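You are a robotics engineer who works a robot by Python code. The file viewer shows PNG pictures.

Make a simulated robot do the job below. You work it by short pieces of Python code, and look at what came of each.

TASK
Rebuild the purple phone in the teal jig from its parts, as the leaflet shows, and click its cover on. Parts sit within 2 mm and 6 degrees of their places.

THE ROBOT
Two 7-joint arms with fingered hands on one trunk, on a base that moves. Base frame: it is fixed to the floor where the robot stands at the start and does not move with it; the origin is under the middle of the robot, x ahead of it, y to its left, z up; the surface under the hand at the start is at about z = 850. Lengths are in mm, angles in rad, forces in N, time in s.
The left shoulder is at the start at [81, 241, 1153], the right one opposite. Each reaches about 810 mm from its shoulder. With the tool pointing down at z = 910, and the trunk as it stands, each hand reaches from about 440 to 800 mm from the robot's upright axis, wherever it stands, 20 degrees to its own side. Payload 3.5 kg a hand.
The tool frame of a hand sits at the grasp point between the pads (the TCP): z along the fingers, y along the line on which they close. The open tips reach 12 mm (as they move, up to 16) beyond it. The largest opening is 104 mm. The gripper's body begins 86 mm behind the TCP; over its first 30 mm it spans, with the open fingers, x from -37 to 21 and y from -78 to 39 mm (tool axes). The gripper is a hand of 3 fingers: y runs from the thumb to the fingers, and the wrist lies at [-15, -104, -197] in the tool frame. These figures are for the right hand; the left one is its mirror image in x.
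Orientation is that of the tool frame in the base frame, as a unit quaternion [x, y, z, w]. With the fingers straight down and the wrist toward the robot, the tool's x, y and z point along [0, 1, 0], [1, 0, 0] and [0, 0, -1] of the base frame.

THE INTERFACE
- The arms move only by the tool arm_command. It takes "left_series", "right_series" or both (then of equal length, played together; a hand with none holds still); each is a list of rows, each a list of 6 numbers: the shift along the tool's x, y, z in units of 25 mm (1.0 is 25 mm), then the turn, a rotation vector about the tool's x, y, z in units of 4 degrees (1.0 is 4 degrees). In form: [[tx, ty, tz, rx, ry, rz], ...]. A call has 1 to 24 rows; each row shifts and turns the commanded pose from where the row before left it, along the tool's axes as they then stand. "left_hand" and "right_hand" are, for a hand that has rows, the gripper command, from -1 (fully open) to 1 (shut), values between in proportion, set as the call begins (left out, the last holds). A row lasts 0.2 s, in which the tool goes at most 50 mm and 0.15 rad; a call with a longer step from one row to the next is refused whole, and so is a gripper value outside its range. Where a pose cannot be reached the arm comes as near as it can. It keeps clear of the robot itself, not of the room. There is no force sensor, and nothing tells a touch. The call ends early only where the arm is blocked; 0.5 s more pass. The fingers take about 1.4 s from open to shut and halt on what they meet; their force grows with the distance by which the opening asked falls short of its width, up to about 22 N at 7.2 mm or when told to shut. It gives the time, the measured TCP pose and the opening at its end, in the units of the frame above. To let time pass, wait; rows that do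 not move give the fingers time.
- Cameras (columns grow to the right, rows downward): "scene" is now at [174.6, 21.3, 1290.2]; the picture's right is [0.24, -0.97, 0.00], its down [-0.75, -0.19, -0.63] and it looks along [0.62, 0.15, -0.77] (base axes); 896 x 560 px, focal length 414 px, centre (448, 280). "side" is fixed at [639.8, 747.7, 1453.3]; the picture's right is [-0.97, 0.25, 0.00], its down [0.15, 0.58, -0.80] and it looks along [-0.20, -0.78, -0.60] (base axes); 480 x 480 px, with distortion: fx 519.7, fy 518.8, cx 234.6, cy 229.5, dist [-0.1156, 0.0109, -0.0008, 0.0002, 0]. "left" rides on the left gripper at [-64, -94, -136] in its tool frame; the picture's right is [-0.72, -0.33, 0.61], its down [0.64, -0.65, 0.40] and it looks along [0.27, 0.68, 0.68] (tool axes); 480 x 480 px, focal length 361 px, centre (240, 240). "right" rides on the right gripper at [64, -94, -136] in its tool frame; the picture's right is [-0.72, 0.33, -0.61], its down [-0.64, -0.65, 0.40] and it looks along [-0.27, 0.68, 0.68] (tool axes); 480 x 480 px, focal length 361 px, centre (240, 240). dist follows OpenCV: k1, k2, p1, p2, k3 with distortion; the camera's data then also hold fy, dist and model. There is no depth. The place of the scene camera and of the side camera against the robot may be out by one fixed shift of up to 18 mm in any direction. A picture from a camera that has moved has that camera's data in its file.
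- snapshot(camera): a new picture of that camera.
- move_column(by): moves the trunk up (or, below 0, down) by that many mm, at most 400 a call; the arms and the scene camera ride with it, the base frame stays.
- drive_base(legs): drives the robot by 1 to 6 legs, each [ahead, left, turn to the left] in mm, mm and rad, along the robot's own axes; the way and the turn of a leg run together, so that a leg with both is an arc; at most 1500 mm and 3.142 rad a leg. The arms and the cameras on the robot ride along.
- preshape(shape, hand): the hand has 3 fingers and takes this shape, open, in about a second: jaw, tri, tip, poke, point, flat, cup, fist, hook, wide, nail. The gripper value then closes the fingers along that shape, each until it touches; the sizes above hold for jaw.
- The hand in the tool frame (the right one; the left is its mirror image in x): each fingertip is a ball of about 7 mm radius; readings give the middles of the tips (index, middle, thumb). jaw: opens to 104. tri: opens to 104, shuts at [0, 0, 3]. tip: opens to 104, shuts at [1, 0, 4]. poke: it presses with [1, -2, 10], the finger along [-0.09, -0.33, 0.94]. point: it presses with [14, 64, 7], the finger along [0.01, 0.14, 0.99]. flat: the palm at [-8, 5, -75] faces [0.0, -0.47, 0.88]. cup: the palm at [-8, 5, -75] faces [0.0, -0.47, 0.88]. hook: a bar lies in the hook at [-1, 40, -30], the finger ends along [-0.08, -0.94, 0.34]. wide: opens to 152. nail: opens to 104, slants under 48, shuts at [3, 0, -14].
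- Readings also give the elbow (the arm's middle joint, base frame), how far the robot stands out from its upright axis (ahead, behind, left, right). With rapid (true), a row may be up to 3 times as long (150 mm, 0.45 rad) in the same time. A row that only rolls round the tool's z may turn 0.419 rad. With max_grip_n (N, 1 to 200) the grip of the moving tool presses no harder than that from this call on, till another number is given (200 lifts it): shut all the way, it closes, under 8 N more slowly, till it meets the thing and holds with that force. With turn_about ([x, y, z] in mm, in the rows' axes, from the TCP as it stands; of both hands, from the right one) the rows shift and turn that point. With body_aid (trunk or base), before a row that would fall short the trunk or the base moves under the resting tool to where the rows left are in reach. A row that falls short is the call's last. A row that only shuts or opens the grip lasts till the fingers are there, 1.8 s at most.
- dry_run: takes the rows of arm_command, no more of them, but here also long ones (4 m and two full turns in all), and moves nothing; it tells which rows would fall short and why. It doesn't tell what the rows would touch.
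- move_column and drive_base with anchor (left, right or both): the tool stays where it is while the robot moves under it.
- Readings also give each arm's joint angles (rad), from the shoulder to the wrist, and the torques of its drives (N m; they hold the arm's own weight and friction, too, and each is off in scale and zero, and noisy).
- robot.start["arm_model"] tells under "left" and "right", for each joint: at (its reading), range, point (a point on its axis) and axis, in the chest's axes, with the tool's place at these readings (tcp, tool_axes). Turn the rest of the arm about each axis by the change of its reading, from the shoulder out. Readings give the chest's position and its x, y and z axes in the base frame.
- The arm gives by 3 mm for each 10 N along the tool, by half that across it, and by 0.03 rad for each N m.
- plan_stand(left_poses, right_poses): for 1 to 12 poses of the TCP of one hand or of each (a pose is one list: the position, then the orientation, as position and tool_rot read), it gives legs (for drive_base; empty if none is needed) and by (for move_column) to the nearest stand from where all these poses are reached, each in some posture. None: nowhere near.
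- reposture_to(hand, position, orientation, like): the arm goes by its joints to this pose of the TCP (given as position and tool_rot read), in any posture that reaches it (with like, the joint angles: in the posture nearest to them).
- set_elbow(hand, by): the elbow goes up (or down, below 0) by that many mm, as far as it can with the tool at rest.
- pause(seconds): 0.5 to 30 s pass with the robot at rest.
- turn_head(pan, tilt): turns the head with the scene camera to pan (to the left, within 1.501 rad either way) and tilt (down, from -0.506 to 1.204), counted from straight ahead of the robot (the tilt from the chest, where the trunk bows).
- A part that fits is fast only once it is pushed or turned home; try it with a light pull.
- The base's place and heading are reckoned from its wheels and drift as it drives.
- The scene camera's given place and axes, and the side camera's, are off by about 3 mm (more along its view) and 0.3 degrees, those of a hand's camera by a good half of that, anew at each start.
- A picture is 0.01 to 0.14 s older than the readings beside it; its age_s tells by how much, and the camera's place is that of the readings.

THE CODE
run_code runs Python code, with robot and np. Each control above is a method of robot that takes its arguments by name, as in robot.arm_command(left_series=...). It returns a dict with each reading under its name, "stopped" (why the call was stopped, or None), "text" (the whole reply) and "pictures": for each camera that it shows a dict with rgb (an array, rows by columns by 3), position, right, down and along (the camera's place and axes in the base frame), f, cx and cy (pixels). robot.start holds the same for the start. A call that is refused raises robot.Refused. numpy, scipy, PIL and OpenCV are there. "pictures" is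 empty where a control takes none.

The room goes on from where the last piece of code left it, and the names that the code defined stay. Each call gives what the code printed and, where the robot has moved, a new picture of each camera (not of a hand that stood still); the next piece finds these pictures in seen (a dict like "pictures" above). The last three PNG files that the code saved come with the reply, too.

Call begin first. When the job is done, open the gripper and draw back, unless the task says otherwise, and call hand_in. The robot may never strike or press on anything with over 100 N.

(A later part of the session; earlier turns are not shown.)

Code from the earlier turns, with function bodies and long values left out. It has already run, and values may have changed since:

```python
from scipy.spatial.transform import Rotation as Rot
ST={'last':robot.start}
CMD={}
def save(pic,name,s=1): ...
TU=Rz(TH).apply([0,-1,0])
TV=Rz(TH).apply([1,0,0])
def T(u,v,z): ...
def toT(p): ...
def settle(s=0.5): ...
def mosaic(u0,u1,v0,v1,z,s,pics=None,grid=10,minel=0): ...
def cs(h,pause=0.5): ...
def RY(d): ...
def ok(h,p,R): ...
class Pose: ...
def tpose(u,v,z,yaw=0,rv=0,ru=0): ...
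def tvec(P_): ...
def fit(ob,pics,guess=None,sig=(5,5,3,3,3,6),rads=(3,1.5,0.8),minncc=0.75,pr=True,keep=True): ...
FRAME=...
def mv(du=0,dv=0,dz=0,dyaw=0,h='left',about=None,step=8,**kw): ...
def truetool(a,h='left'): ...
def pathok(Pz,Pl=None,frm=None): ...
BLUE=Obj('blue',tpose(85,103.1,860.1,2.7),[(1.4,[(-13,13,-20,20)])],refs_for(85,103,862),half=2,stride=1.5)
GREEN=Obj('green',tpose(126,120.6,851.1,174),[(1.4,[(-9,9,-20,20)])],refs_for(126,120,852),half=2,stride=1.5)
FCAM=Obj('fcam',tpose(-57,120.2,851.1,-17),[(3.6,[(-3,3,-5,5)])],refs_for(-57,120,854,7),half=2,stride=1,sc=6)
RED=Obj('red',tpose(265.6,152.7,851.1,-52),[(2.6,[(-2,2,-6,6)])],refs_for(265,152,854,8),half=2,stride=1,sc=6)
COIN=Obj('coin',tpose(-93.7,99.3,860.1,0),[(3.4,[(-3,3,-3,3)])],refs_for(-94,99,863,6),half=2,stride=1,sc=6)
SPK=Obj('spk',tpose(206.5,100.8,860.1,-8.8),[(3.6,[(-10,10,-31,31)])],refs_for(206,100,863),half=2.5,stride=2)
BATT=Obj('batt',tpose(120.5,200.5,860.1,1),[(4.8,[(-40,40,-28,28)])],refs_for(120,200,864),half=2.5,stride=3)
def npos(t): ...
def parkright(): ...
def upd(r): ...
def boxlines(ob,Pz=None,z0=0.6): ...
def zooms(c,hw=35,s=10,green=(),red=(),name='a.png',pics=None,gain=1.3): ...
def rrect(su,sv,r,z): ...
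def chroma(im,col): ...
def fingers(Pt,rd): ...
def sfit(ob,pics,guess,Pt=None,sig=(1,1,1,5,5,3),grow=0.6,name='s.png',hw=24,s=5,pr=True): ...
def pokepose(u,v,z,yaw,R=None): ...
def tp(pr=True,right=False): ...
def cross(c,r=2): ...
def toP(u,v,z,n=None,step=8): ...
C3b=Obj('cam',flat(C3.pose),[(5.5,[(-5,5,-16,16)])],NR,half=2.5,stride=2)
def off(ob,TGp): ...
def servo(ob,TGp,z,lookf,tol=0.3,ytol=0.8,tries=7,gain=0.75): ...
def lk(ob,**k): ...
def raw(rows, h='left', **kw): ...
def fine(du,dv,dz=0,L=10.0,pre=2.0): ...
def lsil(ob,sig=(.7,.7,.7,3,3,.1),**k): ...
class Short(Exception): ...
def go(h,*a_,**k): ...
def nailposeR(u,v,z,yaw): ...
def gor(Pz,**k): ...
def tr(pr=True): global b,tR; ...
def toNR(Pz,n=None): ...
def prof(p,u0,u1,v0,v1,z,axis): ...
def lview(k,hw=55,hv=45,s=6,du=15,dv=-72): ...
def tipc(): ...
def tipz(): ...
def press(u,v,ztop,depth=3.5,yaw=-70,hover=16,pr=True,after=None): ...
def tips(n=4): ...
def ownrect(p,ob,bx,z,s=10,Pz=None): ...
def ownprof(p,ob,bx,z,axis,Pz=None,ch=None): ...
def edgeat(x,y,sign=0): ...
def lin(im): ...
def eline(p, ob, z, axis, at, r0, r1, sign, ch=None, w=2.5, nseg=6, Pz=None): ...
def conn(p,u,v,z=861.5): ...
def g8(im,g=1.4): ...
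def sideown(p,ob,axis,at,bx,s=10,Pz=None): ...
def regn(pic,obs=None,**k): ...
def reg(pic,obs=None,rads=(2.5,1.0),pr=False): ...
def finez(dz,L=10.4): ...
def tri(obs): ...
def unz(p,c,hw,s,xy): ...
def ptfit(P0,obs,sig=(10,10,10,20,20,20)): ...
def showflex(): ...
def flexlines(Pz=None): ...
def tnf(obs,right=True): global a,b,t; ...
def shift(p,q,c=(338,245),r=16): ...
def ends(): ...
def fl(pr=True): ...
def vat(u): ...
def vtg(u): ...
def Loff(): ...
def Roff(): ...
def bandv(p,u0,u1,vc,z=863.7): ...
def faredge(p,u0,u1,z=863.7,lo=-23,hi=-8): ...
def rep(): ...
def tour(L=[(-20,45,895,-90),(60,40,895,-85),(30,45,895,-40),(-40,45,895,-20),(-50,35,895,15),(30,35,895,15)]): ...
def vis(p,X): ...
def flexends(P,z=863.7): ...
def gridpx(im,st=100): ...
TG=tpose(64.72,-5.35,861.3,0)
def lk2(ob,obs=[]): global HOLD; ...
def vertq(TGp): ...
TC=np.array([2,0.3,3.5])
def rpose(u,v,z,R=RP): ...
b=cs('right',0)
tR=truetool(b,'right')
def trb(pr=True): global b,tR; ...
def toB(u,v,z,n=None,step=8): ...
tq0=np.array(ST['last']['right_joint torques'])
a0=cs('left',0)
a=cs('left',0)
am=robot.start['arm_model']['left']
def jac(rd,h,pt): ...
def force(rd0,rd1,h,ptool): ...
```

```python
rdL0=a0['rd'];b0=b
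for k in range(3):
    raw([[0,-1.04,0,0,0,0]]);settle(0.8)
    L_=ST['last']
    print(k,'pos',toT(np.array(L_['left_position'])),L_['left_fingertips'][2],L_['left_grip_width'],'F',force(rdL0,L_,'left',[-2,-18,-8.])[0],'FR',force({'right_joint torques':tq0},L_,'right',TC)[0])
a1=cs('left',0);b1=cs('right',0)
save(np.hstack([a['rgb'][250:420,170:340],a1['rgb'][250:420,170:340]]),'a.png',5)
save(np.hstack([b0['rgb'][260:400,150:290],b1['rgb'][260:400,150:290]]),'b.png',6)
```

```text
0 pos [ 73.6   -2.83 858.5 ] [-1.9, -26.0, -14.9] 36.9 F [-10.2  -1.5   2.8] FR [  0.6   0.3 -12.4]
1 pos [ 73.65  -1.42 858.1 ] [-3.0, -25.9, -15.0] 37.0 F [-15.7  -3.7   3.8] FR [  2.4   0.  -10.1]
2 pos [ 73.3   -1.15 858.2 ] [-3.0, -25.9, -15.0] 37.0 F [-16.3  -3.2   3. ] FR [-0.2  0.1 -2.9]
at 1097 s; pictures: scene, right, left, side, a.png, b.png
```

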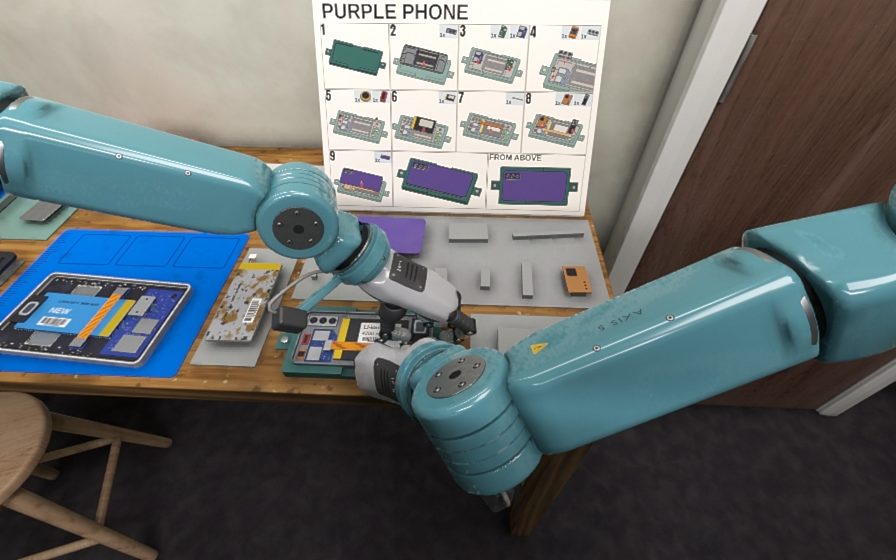

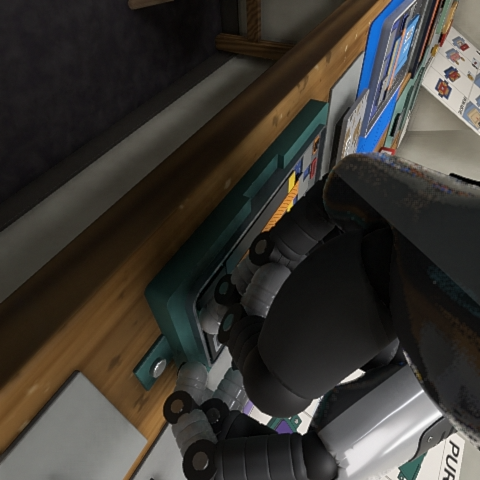

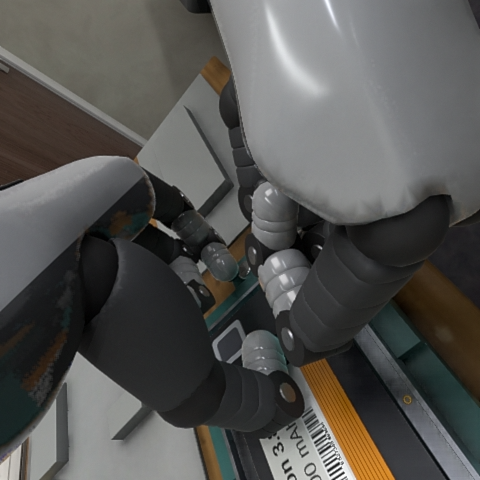

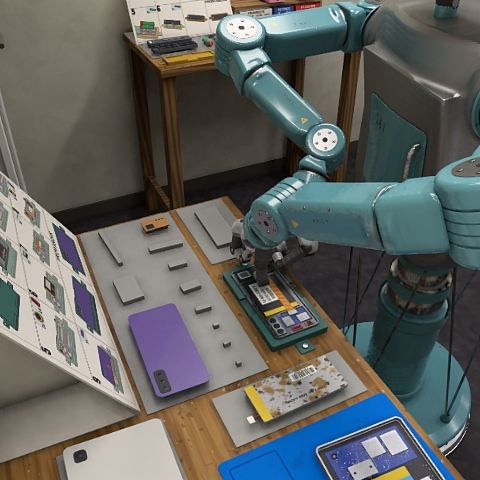

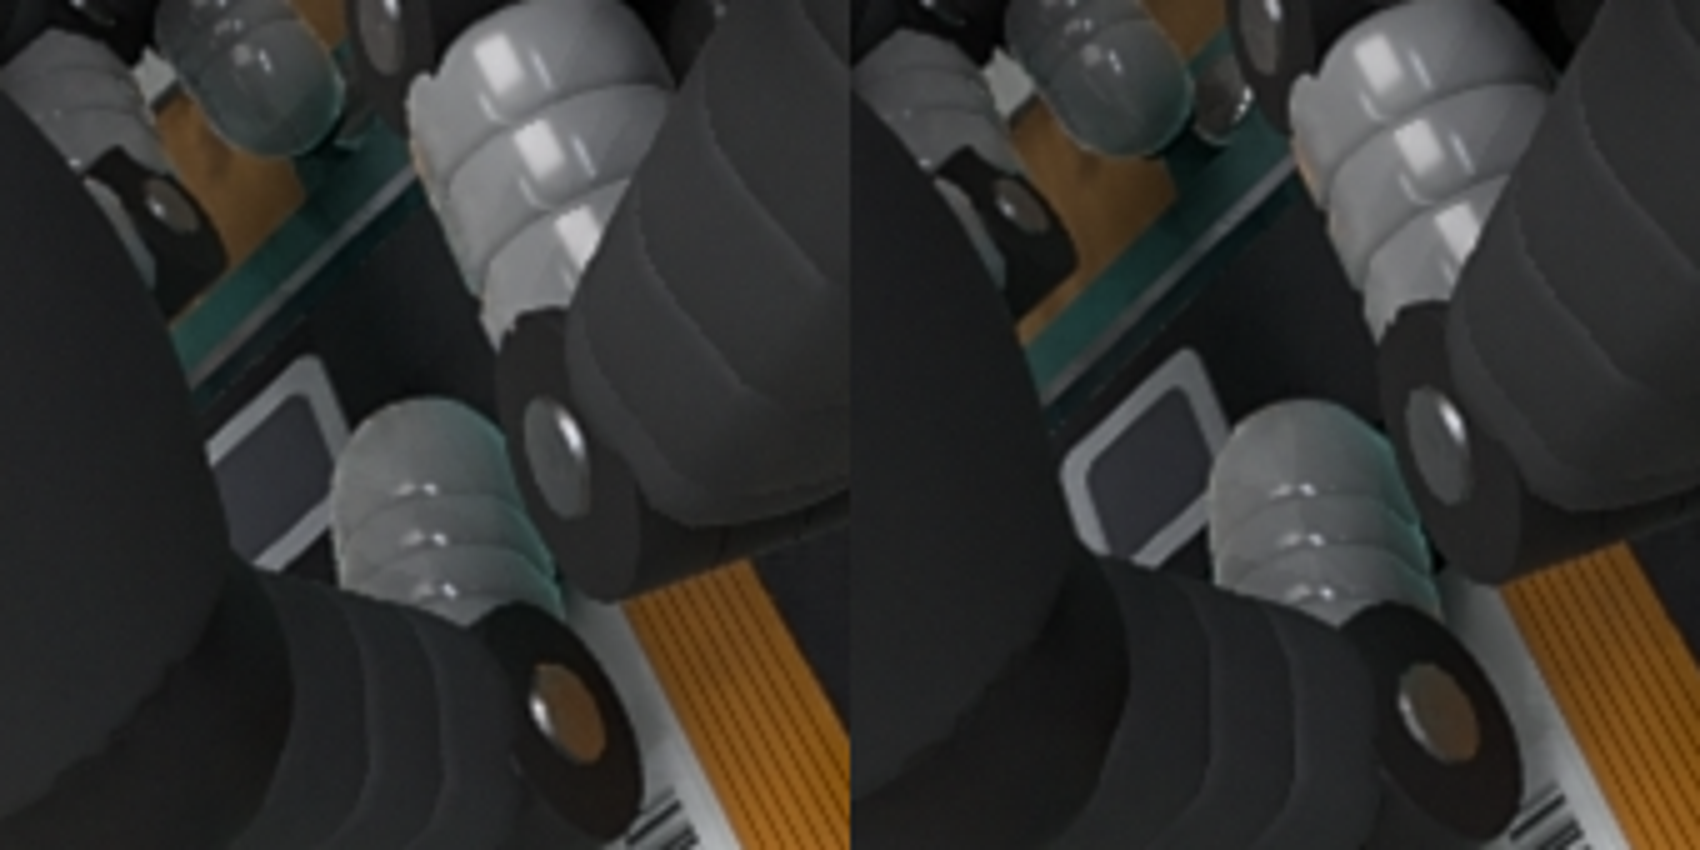

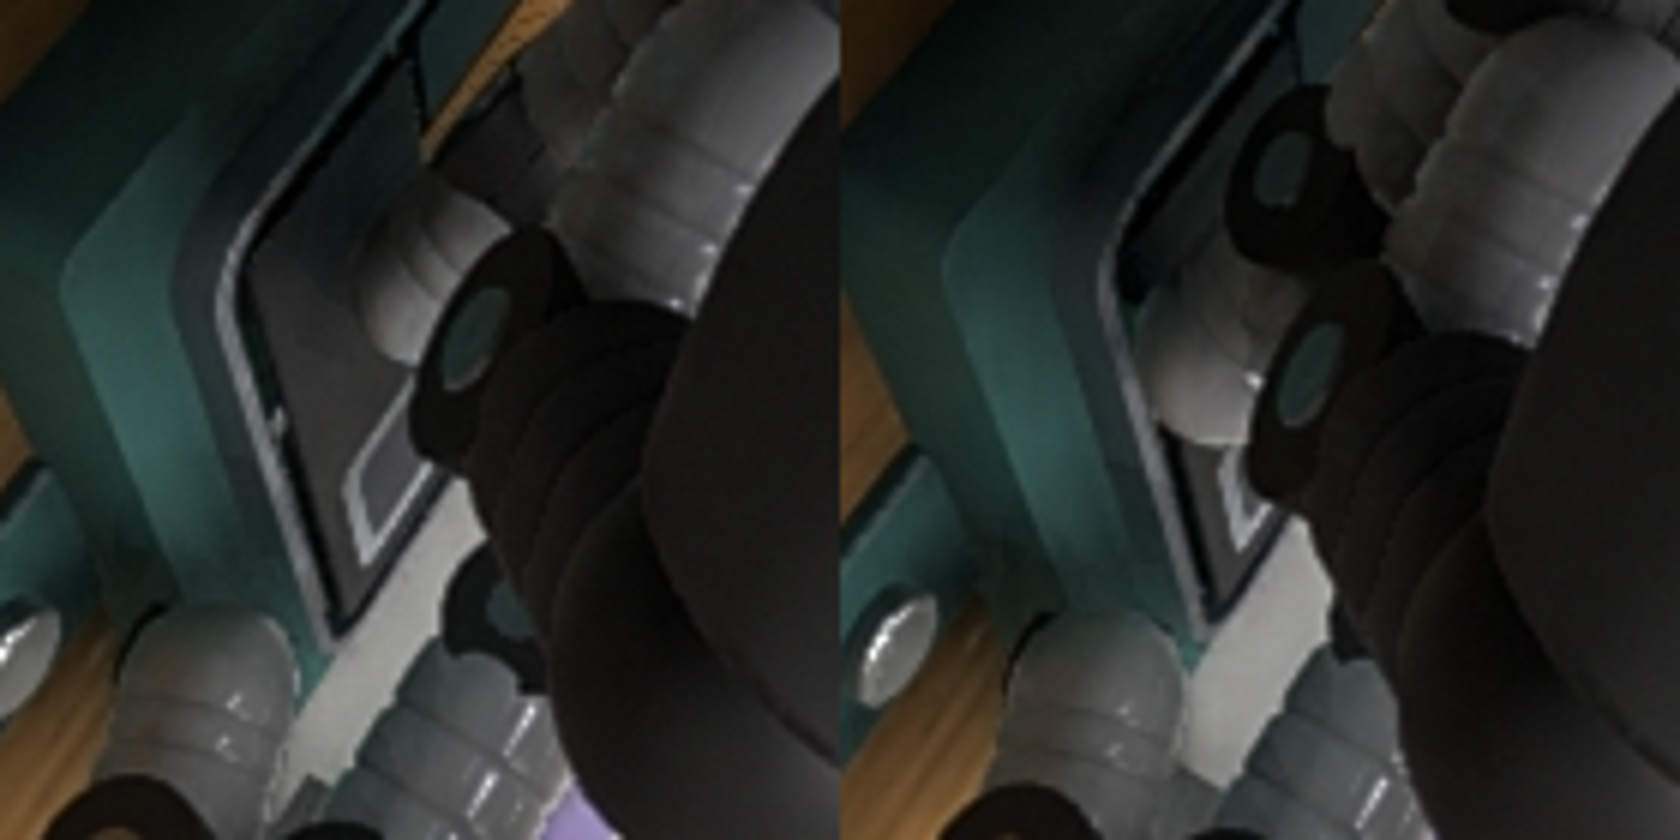

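```python
print(ST['last']['right_fingertips'])
raw([[0,2.08,0,0,0,0],[0,2.08,0,0,0,0]]);settle(0.8)
def rep(tag=''):
    L_=ST['last']
    print(tag,'pos',toT(np.array(L_['left_position'])),L_['left_fingertips'][2],L_['left_grip_width'],'F',force(rdL0,L_,'left',[-2,-18,-8.])[0],'FR',force({'right_joint torques':tq0},L_,'right',TC)[0],L_['right_fingertips'][0])
rep()
trb()
print('right index ball',toT(tR(np.array(ST['last']['right_fingertips'][0]))))
save(np.hstack([cs('left',0)['rgb'],b['rgb']]),'b.png',2)
```

```text
[[4.4, -11.2, -1.3], [-8.9, -4.4, -46.9], [6.1, -5.1, -40.6]]
 pos [ 72.68  -1.75 859.  ] [-1.9, -24.3, -15.2] 31.4 F [-3.3  0.3 -2. ] FR [-4.9  2.3 -6.5] [4.2, -9.6, -1.8]
R ball [ 67.08 -24.42 869.04] cmd [ 67.26 -24.89 867.9 ] inl 263 [4.0, -8.5, -2.5]
right index ball [ 74.64 -31.03 873.12]
at 1100 s; pictures: scene, left, side, b.png
```

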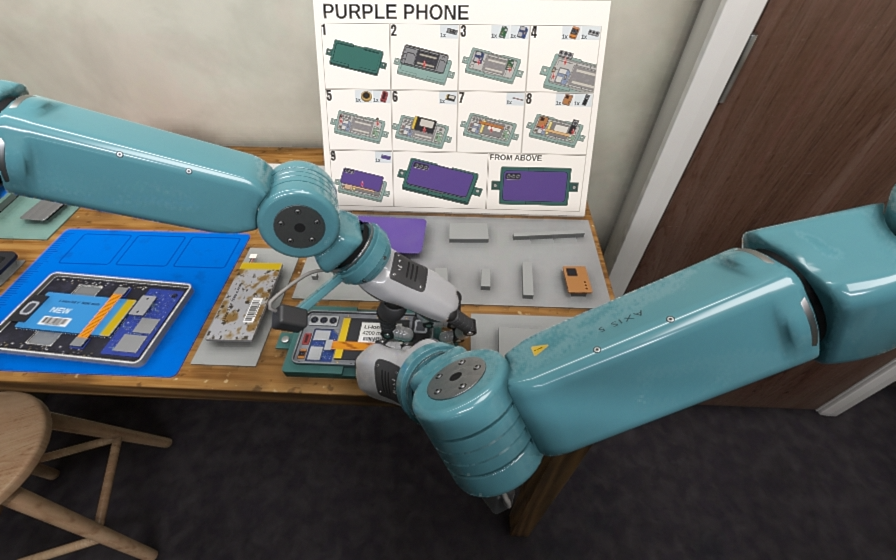

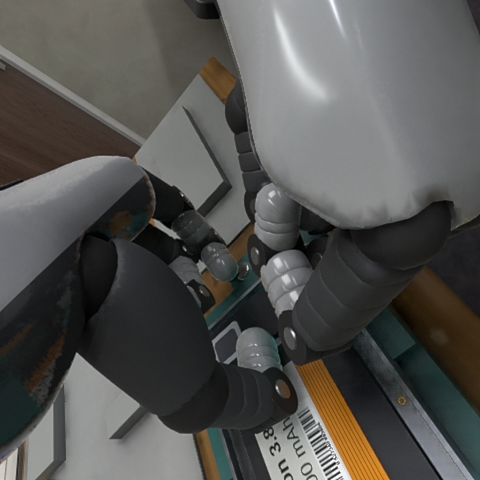

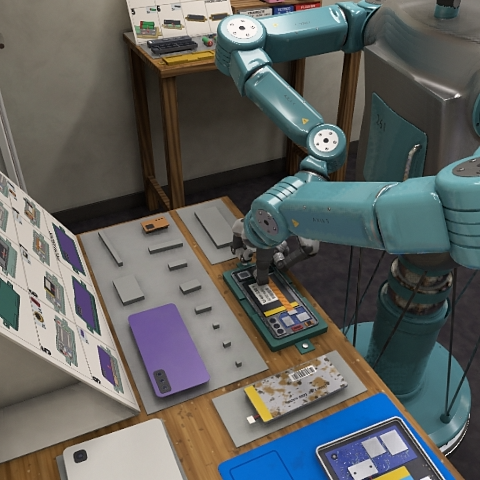

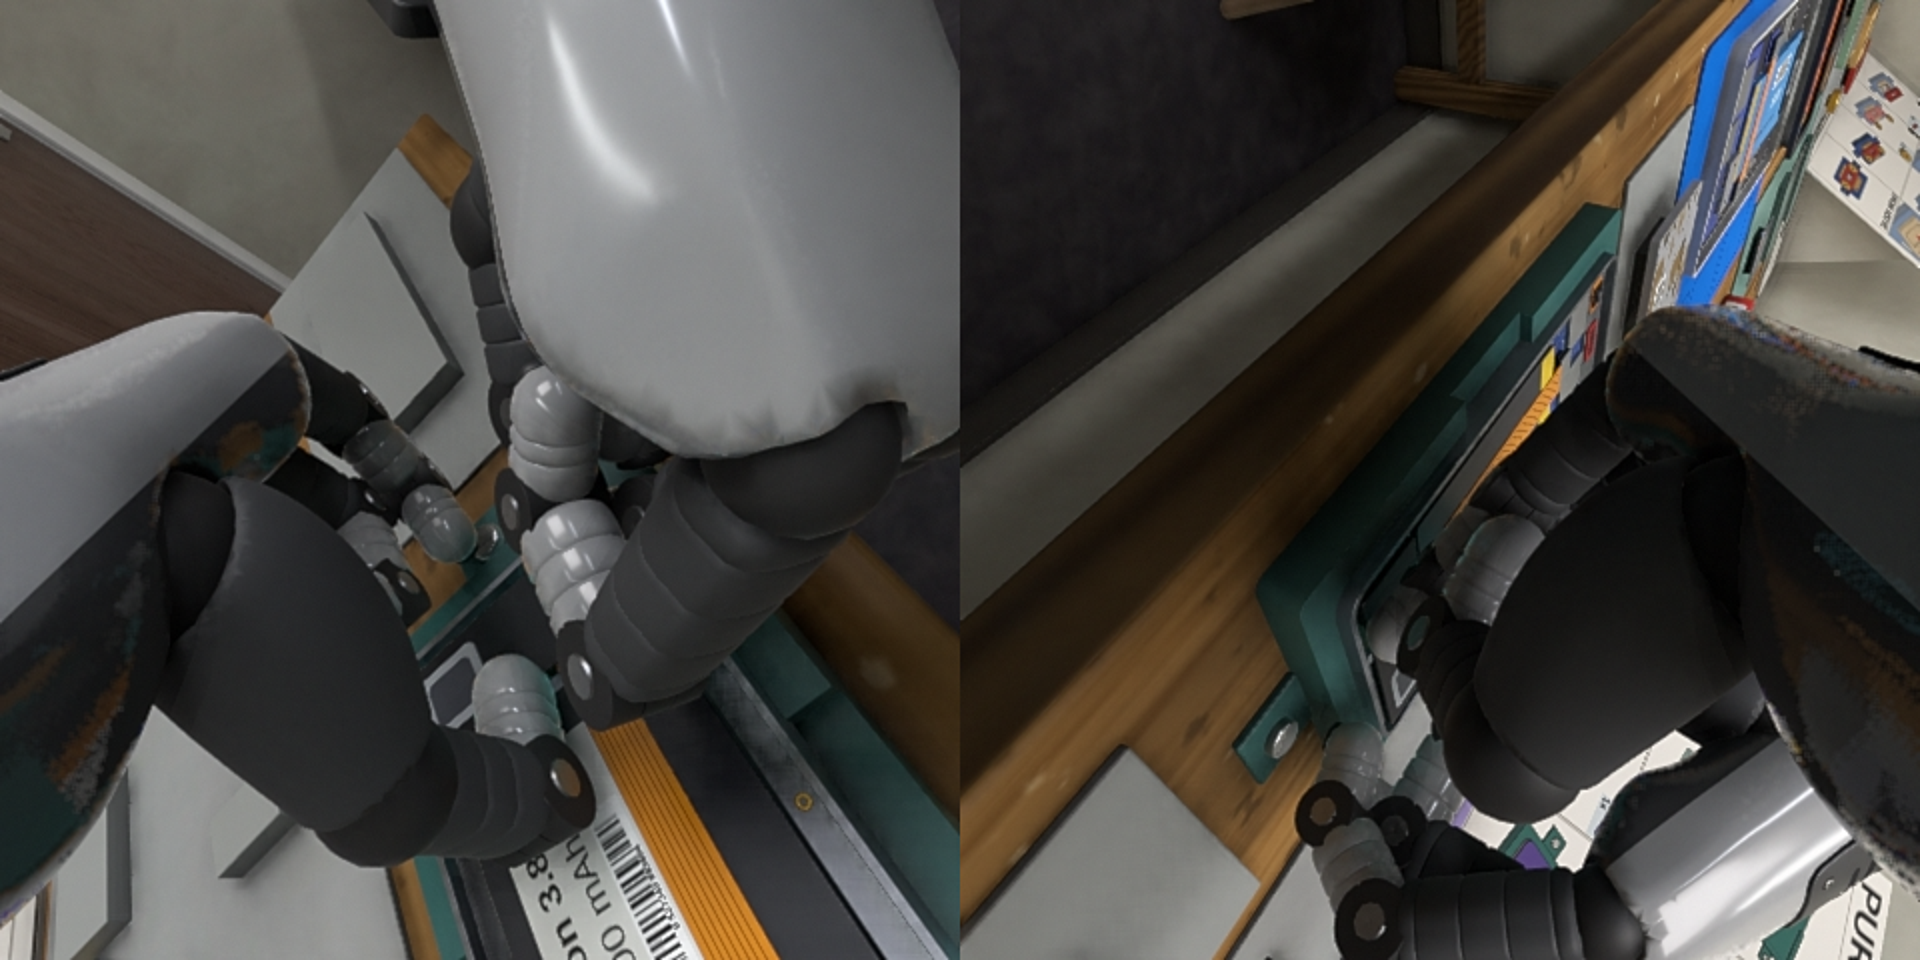

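```python
mv(dz=4,h='right',n=2);settle(0.5);rep('up4')
mv(dz=8,dv=-8,h='right',n=3);settle(0.5);rep('up12')
q2=rpose(69,-55,888);gor(q2);settle(0.5);rep('off')
lk2(SPK);print(off(SPK,TG))
zooms(T(60,-5,864),hw=40,s=9,green=boxlines(SPK,TG),pics=(a,b),gain=1.5)
```

```text
up4 pos [ 72.62  -1.53 859.1 ] [-1.9, -24.3, -15.2] 31.4 F [-2.3  0.5 -3.5] FR [ 0.1 -0.9 -0.1] [3.5, -1.4, 1.8]
up12 pos [ 72.54  -1.42 859.  ] [-1.9, -24.3, -15.2] 31.5 F [-2.8  0.5 -2.6] FR [-0.4  0.3 -0.4] [2.0, 0.3, 2.9]
off pos [ 72.44  -1.4  858.9 ] [-1.9, -24.3, -15.2] 31.5 F [-2.7  0.4 -2.7] FR [-0.6 -0.  -0.5] [2.0, 0.3, 2.9]
nail [ 72.45  -4.3  864.69 -91.23   3.66   0.07] cmd [ 68.42  -1.29 865.91] w 31.5 inl 178
spk u 65.57 v -5.23 z 861.53 yaw 3.42 rotV 0.59 rotU 0.30 | n [61, 119] inl 115 med 0.21 sd [0.07 0.11 0.06 0.14 0.38 0.2 ]
hold [-3.88 -6.06 -2.92]
(np.float64(0.8540132328122922), np.float64(0.12041591955249942), np.float64(3.421323840760465))
at 1104 s; pictures: scene, right, side, a.png
```

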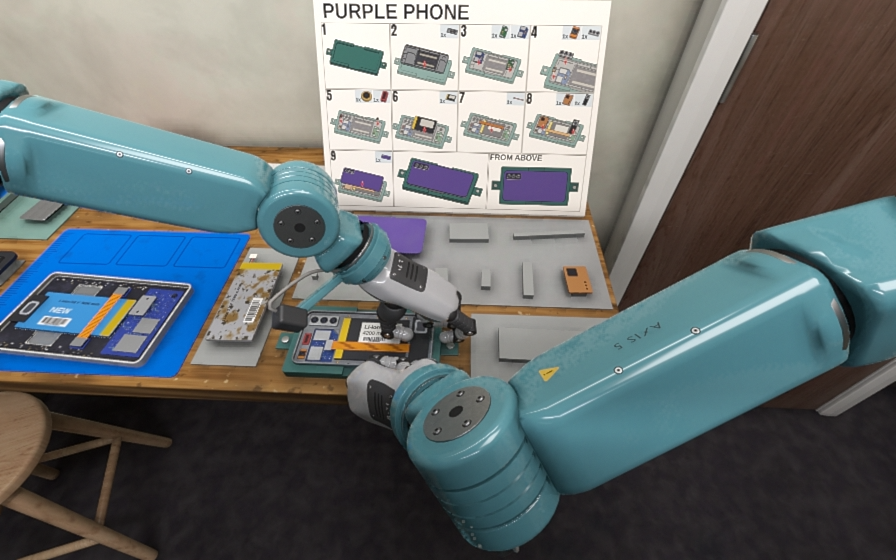

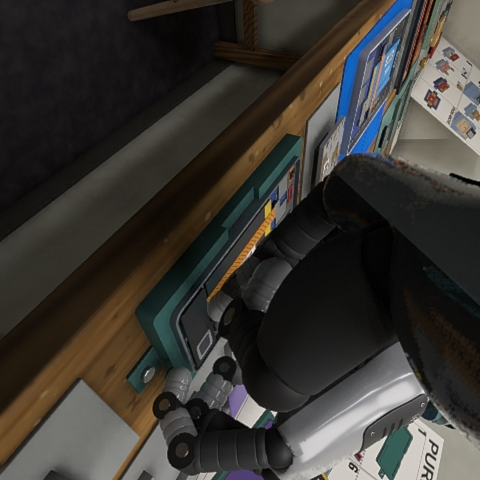

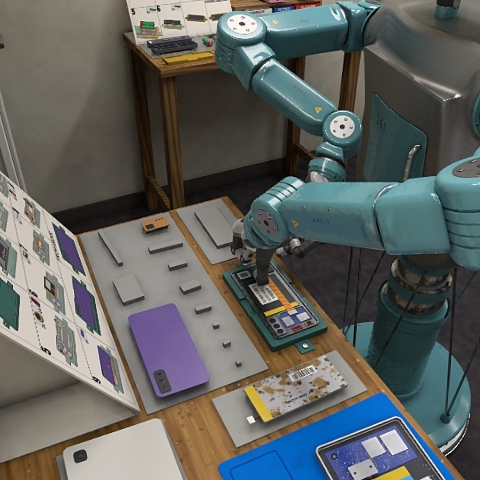

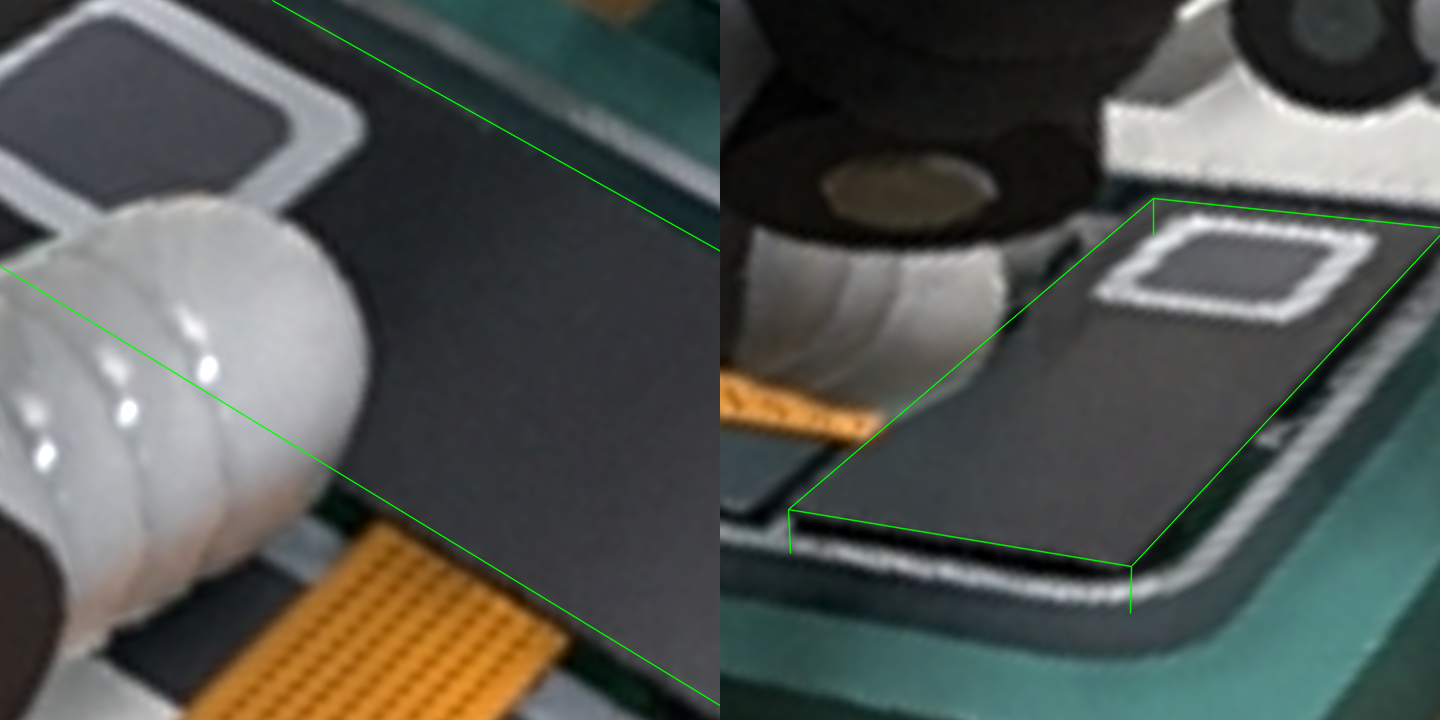

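```python
def spkfit(g=None):
    tnf([]);f=fit(SPK,[a,b],guess=g or tpose(64.7,-5.3,861.4,0));return f
spkfit()
ims=[]
for k in range(2):
    raw([[0,0,-1.04,0,0,0]]);settle(0.5);rep(k)
    spkfit(SPK.pose)
zooms(T(60,-5,864),hw=40,s=9,green=boxlines(SPK,TG),pics=(a,b),gain=1.5)
```

```text
nail [ 72.52  -4.28 864.63 -91.24   3.66   0.07] cmd [ 68.42  -1.29 865.91] w 31.5 inl 179
spk u 65.53 v -5.26 z 861.55 yaw 3.28 rotV 0.72 rotU 0.27 | n [57, 124] inl 121 med 0.21 sd [0.08 0.11 0.07 0.15 0.37 0.22]
0 pos [ 72.44  -3.03 859.6 ] [-1.9, -24.3, -15.2] 31.5 F [-2.8  0.5 -2.7] FR [-0.6  0.1 -1.2] [2.0, 0.3, 2.9]
nail [ 72.82  -4.2  865.35 -91.25   3.7    0.1 ] cmd [ 68.42  -1.36 866.94] w 31.5 inl 181
spk u 65.61 v -5.39 z 861.62 yaw 3.23 rotV 0.87 rotU 0.26 | n [59, 126] inl 123 med 0.20 sd [0.07 0.11 0.07 0.14 0.38 0.21]
1 pos [ 71.92  -3.13 860.9 ] [-1.9, -24.3, -15.2] 31.5 F [-2.8  0.5 -2.7] FR [-0.7  0.1 -0.9] [2.0, 0.3, 2.9]
nail [ 72.74  -4.22 866.39 -91.24   3.67   0.13] cmd [ 68.42  -1.42 867.98] w 31.5 inl 183
spk u 65.58 v -5.40 z 861.61 yaw 3.22 rotV 0.90 rotU 0.31 | n [63, 126] inl 131 med 0.20 sd [0.07 0.1  0.06 0.14 0.37 0.21]
at 1108 s; pictures: scene, side, a.png
```

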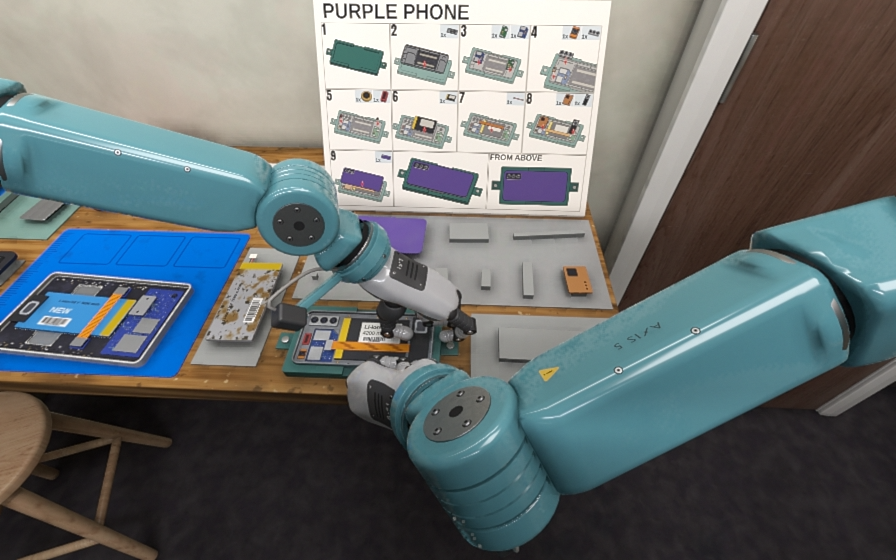

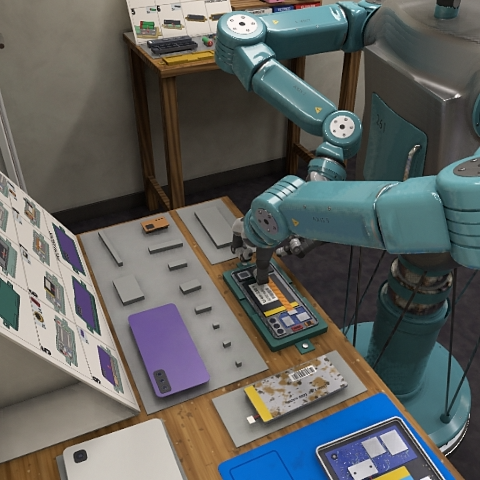

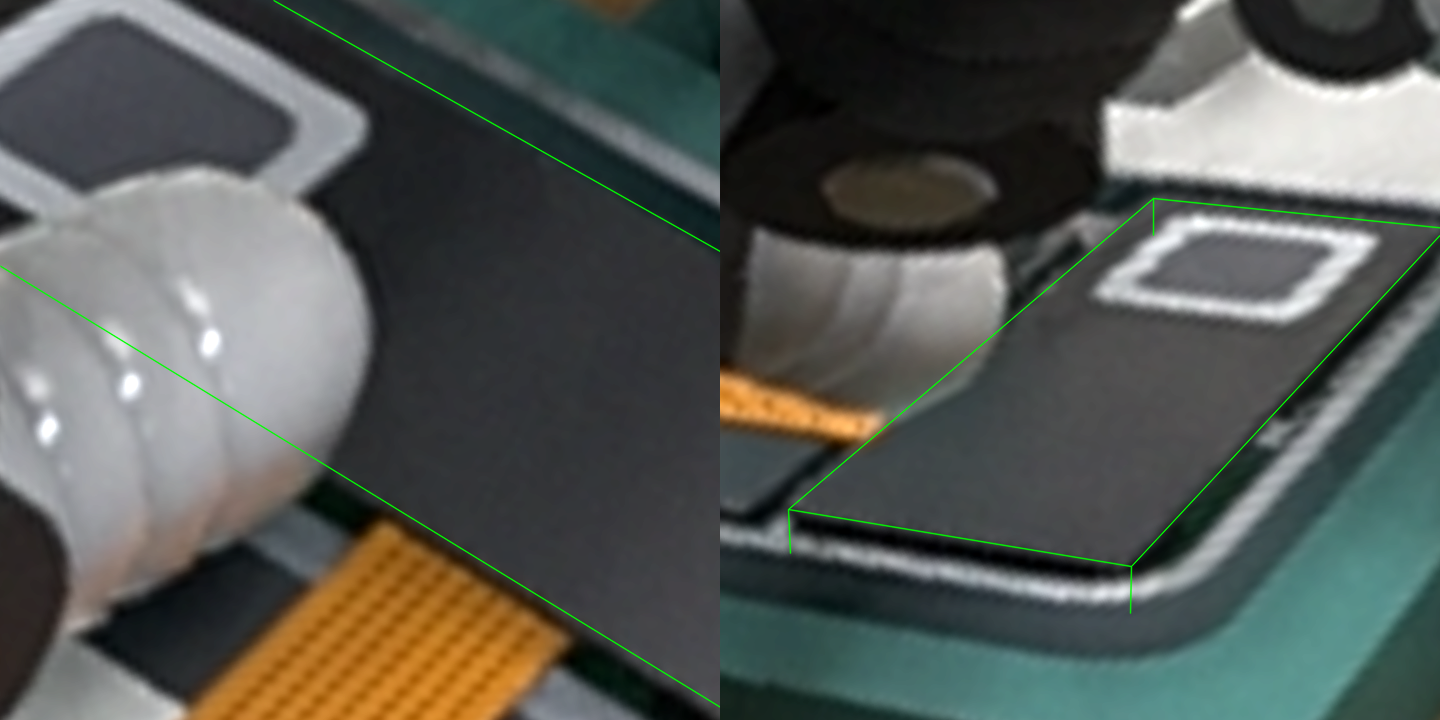

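```python
raw([[0,0,-2.08,0,0,0]]);settle(0.5);rep();spkfit(SPK.pose)
if tvec(SPK.pose)[2]<862.3:
    raw([[0,0,-4.16,0,0,0]]);settle(0.5);rep();spkfit(SPK.pose)
if tvec(SPK.pose)[2]<862.3:
    mv(dz=20);spkfit(SPK.pose)
zooms(T(60,-5,864),hw=40,s=9,green=boxlines(SPK,TG),pics=(a,b),gain=1.5)
```

```text
pos [ 73.1   -3.86 864.  ] [-1.9, -24.3, -15.2] 31.5 F [-2.7  0.6 -2.9] FR [-0.3 -0.6 -0.4] [2.0, 0.3, 2.9]
nail [ 72.71  -5.22 868.4  -91.24   3.68   0.12] cmd [ 68.41  -1.56 870.06] w 31.5 inl 187
spk u 65.58 v -5.40 z 861.62 yaw 3.24 rotV 0.83 rotU 0.28 | n [60, 125] inl 121 med 0.21 sd [0.07 0.11 0.07 0.14 0.39 0.2 ]
 pos [ 73.13  -3.15 866.5 ] [-1.9, -24.3, -15.2] 31.5 F [-2.6  0.5 -3.1] FR [-0.3 -0.7 -0. ] [2.0, 0.3, 2.9]
nail [ 72.64  -5.17 873.04 -91.25   3.75   0.07] cmd [ 68.4   -1.82 874.21] w 31.5 inl 194
spk u 65.59 v -5.14 z 861.54 yaw 3.18 rotV 0.51 rotU 0.27 | n [57, 125] inl 121 med 0.21 sd [0.07 0.11 0.07 0.14 0.39 0.2 ]
nail [ 72.8   -5.12 893.53 -91.23   3.71   0.11] cmd [ 68.4   -1.82 894.21] w 31.5 inl 253
spk u 65.61 v -5.22 z 861.56 yaw 3.16 rotV 0.53 rotU 0.25 | n [44, 124] inl 99 med 0.24 sd [0.08 0.12 0.08 0.15 0.41 0.21]
at 1112 s; pictures: scene, left, side, a.png
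```

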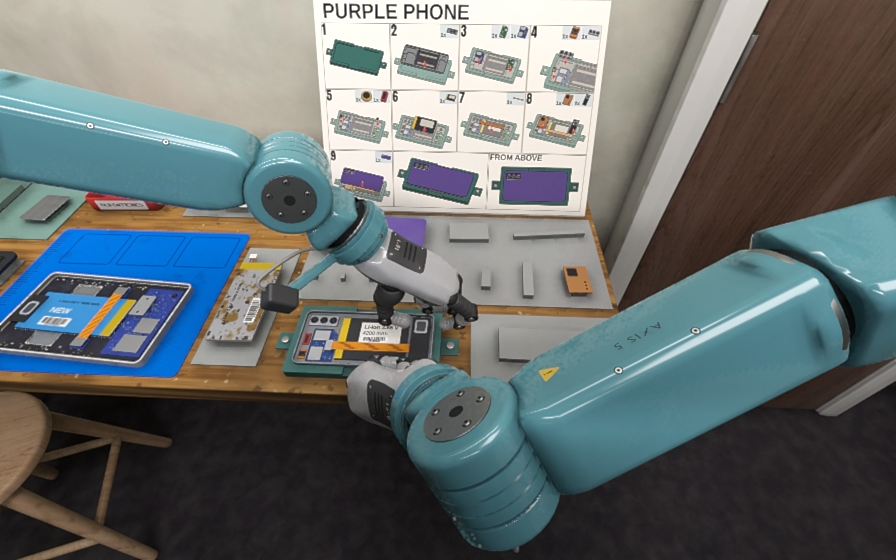

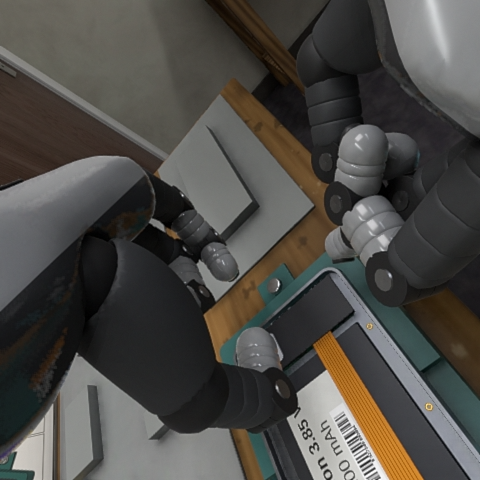

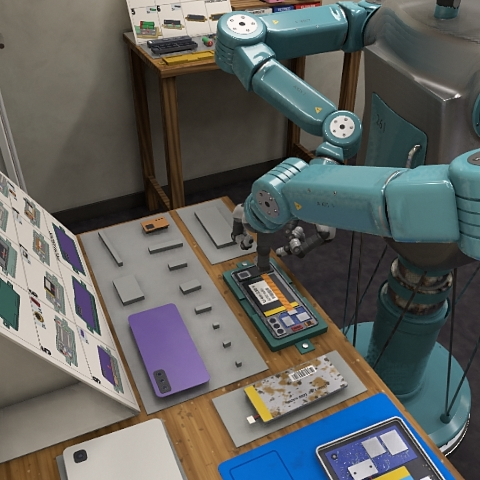

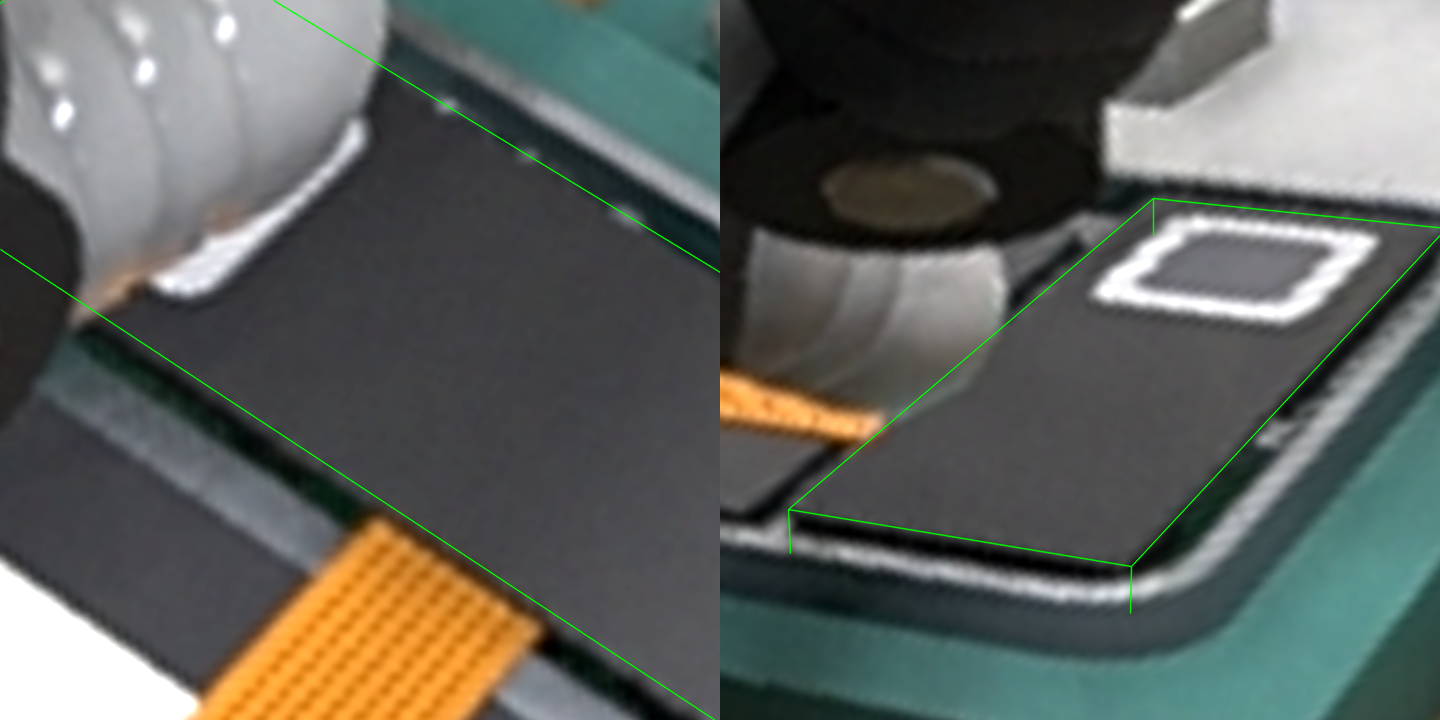

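```python
mv(dz=15,step=15)
qq=rpose(125,-66,902);print(ok('right',qq.p,qq.R),np.round(pathok(qq)));gor(qq)
q=Pose(T(200,-70,925),RY(-5));print(ok('right',q.p,q.R),np.round(pathok(q)));gor(q)
print(parkright())
r=upd(robot.preshape(shape='jaw',hand='left'));r=upd(robot.preshape(shape='poke',hand='left'));settle(0.5);print(ST['last']['left_fingertips'])
P8=tour()
flexends(P8)
f=fit(SPK,P8,guess=tpose(64.7,-5.3,861.4,0))
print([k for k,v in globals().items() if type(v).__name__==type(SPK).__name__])
```

```text
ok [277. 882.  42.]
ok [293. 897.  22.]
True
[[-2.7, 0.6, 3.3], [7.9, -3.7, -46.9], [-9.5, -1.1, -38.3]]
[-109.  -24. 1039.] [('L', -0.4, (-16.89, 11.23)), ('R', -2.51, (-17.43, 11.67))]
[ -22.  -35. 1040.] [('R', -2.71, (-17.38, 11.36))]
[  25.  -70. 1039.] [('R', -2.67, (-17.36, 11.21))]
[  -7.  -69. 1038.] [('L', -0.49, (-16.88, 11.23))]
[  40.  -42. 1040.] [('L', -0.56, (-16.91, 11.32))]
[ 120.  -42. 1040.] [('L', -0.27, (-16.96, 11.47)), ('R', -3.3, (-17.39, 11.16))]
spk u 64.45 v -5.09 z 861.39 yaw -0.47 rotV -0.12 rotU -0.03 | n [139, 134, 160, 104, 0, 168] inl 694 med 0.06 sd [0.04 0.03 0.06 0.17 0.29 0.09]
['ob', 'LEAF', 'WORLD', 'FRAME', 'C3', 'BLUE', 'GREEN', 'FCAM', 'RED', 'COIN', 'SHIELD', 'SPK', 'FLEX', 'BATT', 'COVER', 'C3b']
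at 1134 s; pictures: scene, right, left, side
```

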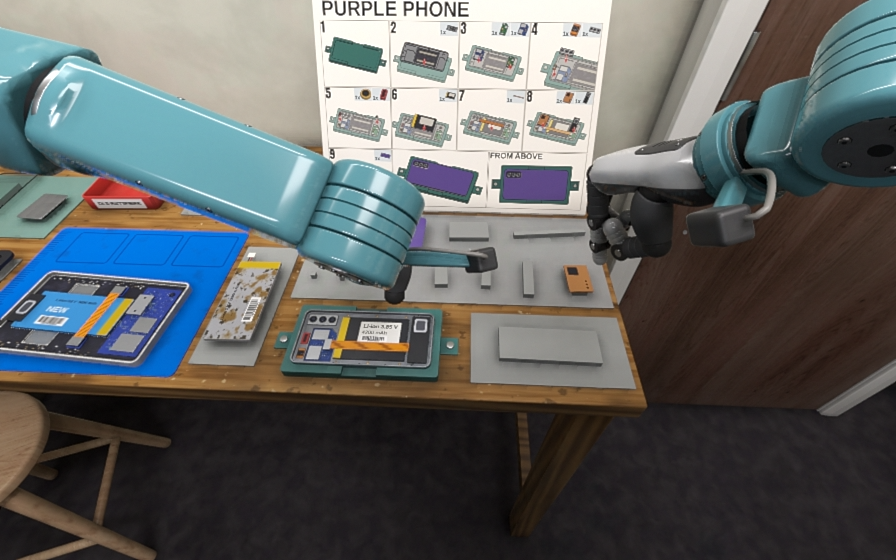

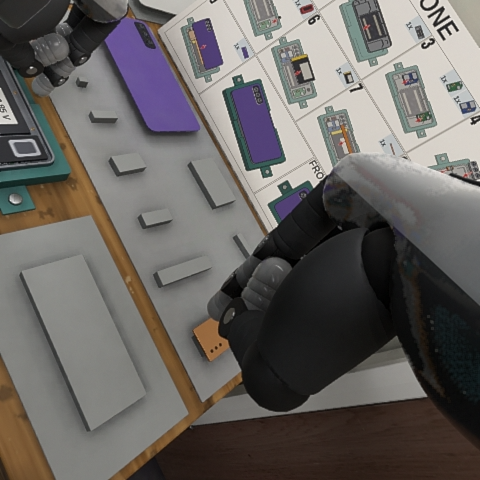

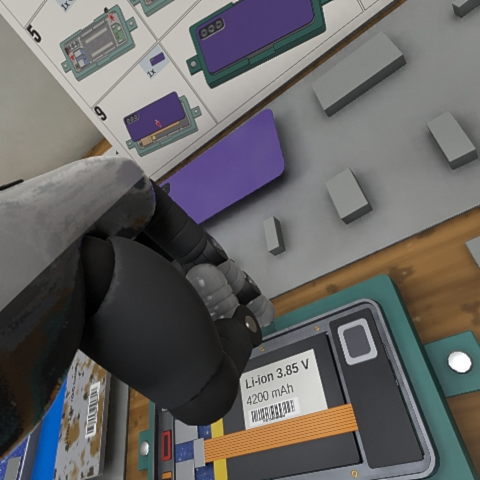

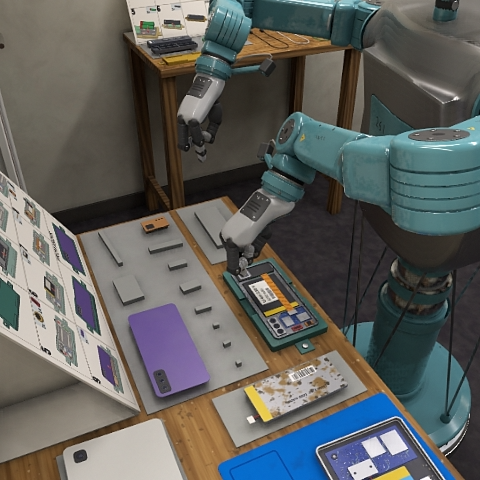

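```python
for ob_ in (BATT,BLUE,C3b,FCAM,RED,COIN,GREEN):
    old=tvec(ob_.pose).copy();P0=ob_.pose
    try:
        f=fit(ob_,P8,guess=P0);print('    was',old)
    except Exception as e: print(ob_.name,e)
    ob_.pose=P0
print(tvec(FRAME.pose))
```

```text
batt u 6.42 v -5.37 z 858.35 yaw -0.12 rotV 0.02 rotU -0.98 | n [264, 201, 219, 248, 227, 210] inl 1139 med 0.10 sd [0.02 0.03 0.05 0.21 0.1  0.07]
    was [  6.72  -5.1  858.3   -0.35  -0.04  -0.8 ]
blue u -53.15 v -15.88 z 858.41 yaw -0.14 rotV 0.62 rotU -0.06 | n [171, 0, 0, 172, 174, 76] inl 576 med 0.07 sd [0.03 0.03 0.06 0.26 0.35 0.1 ]
    was [-53.09 -15.83 858.46  -0.17   0.62   0.2 ]
cam u -59.57 v 19.48 z 858.66 yaw 89.70 rotV -2.02 rotU 0.11 | n [47, 0, 0, 48, 48, 0] inl 143 med 0.05 sd [0.13 0.07 0.13 0.57 1.31 0.33]
    was [-59.7   19.91 858.41  90.14  -2.11   0.84]
fcam u -73.54 v -29.50 z 859.79 yaw -1.49 rotV 2.18 rotU 3.68 | n [0, 0, 0, 0, 34, 0] inl 30 med 0.14 sd [1.52 0.21 2.47 2.91 2.91 3.03]
    was [-74.48 -29.58 858.44  -1.99   1.5    3.81]
red u -74.63 v -8.32 z 858.26 yaw -0.31 rotV -0.10 rotU 0.25 | n [60, 0, 0, 57, 64, 65] inl 240 med 0.09 sd [0.11 0.11 0.07 1.1  1.6  0.84]
    was [-74.06  -8.13 858.22  -1.12   0.18   0.16]
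coin u 62.55 v 17.85 z 861.39 yaw 2.43 rotV -1.42 rotU 1.15 | n [14, 13, 15, 15, 0, 15] inl 72 med 0.07 sd [0.2  0.22 0.24 2.82 2.81 4.02]
    was [ 65.19  20.18 858.1    0.04  -1.46   1.16]
green u 62.29 v -15.12 z 860.38 yaw -1.70 rotV 2.32 rotU 0.11 | n [17, 9, 7, 4, 0, 6] inl 37 med 0.14 sd [0.31 0.16 0.47 1.04 2.48 0.82]
    was [ 64.68 -12.58 858.1    0.4    0.93   0.28]
[ -1.43  -5.27 855.89  -0.    -0.03   0.06]
at 1134 s; pictures: none, as the robot has not moved
```

```python
press(64.5,12,865.1,depth=3.5,yaw=-70)
press(64.5,-24,865.1,depth=3.5,yaw=-70)
mv(dz=15,step=15)
P8=tour([(-20,45,895,-90),(60,40,895,-85),(30,45,895,-40),(-40,45,895,-20),(30,35,895,15)])
f=fit(SPK,P8,guess=SPK.pose);flexends(P8)
save(mosaic(-90,90,-50,40,863,8,pics=P8,grid=1000),'a.png')
```

```text
pressed at [ 65.05  11.95 865.56] top 865.1 cmd z 863.4 dtq [-2.9  0.7 -2.8]
pressed at [ 65.7  -23.51 864.7 ] top 865.1 cmd z 863.0 dtq [-3.2 -0.8 -3.2]
spk u 64.49 v -5.17 z 861.42 yaw -0.53 rotV -0.13 rotU -0.05 | n [140, 134, 160, 100, 169] inl 696 med 0.06 sd [0.04 0.03 0.06 0.17 0.3  0.09]
[-107.  -24. 1040.] [('L', -0.27, (-16.9, 11.26)), ('R', -2.33, (-17.5, 11.54))]
[ -21.  -35. 1039.] [('R', -2.69, (-17.49, 11.26))]
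[  25.  -71. 1039.] [('R', -2.64, (-17.5, 11.13))]
[  -7.  -69. 1040.] [('L', -0.43, (-16.9, 11.22))]
[ 120.  -43. 1040.] [('L', -0.36, (-17.0, 11.46)), ('R', -3.3, (-17.46, 11.18))]
at 1157 s; pictures: scene, side, a.png
```

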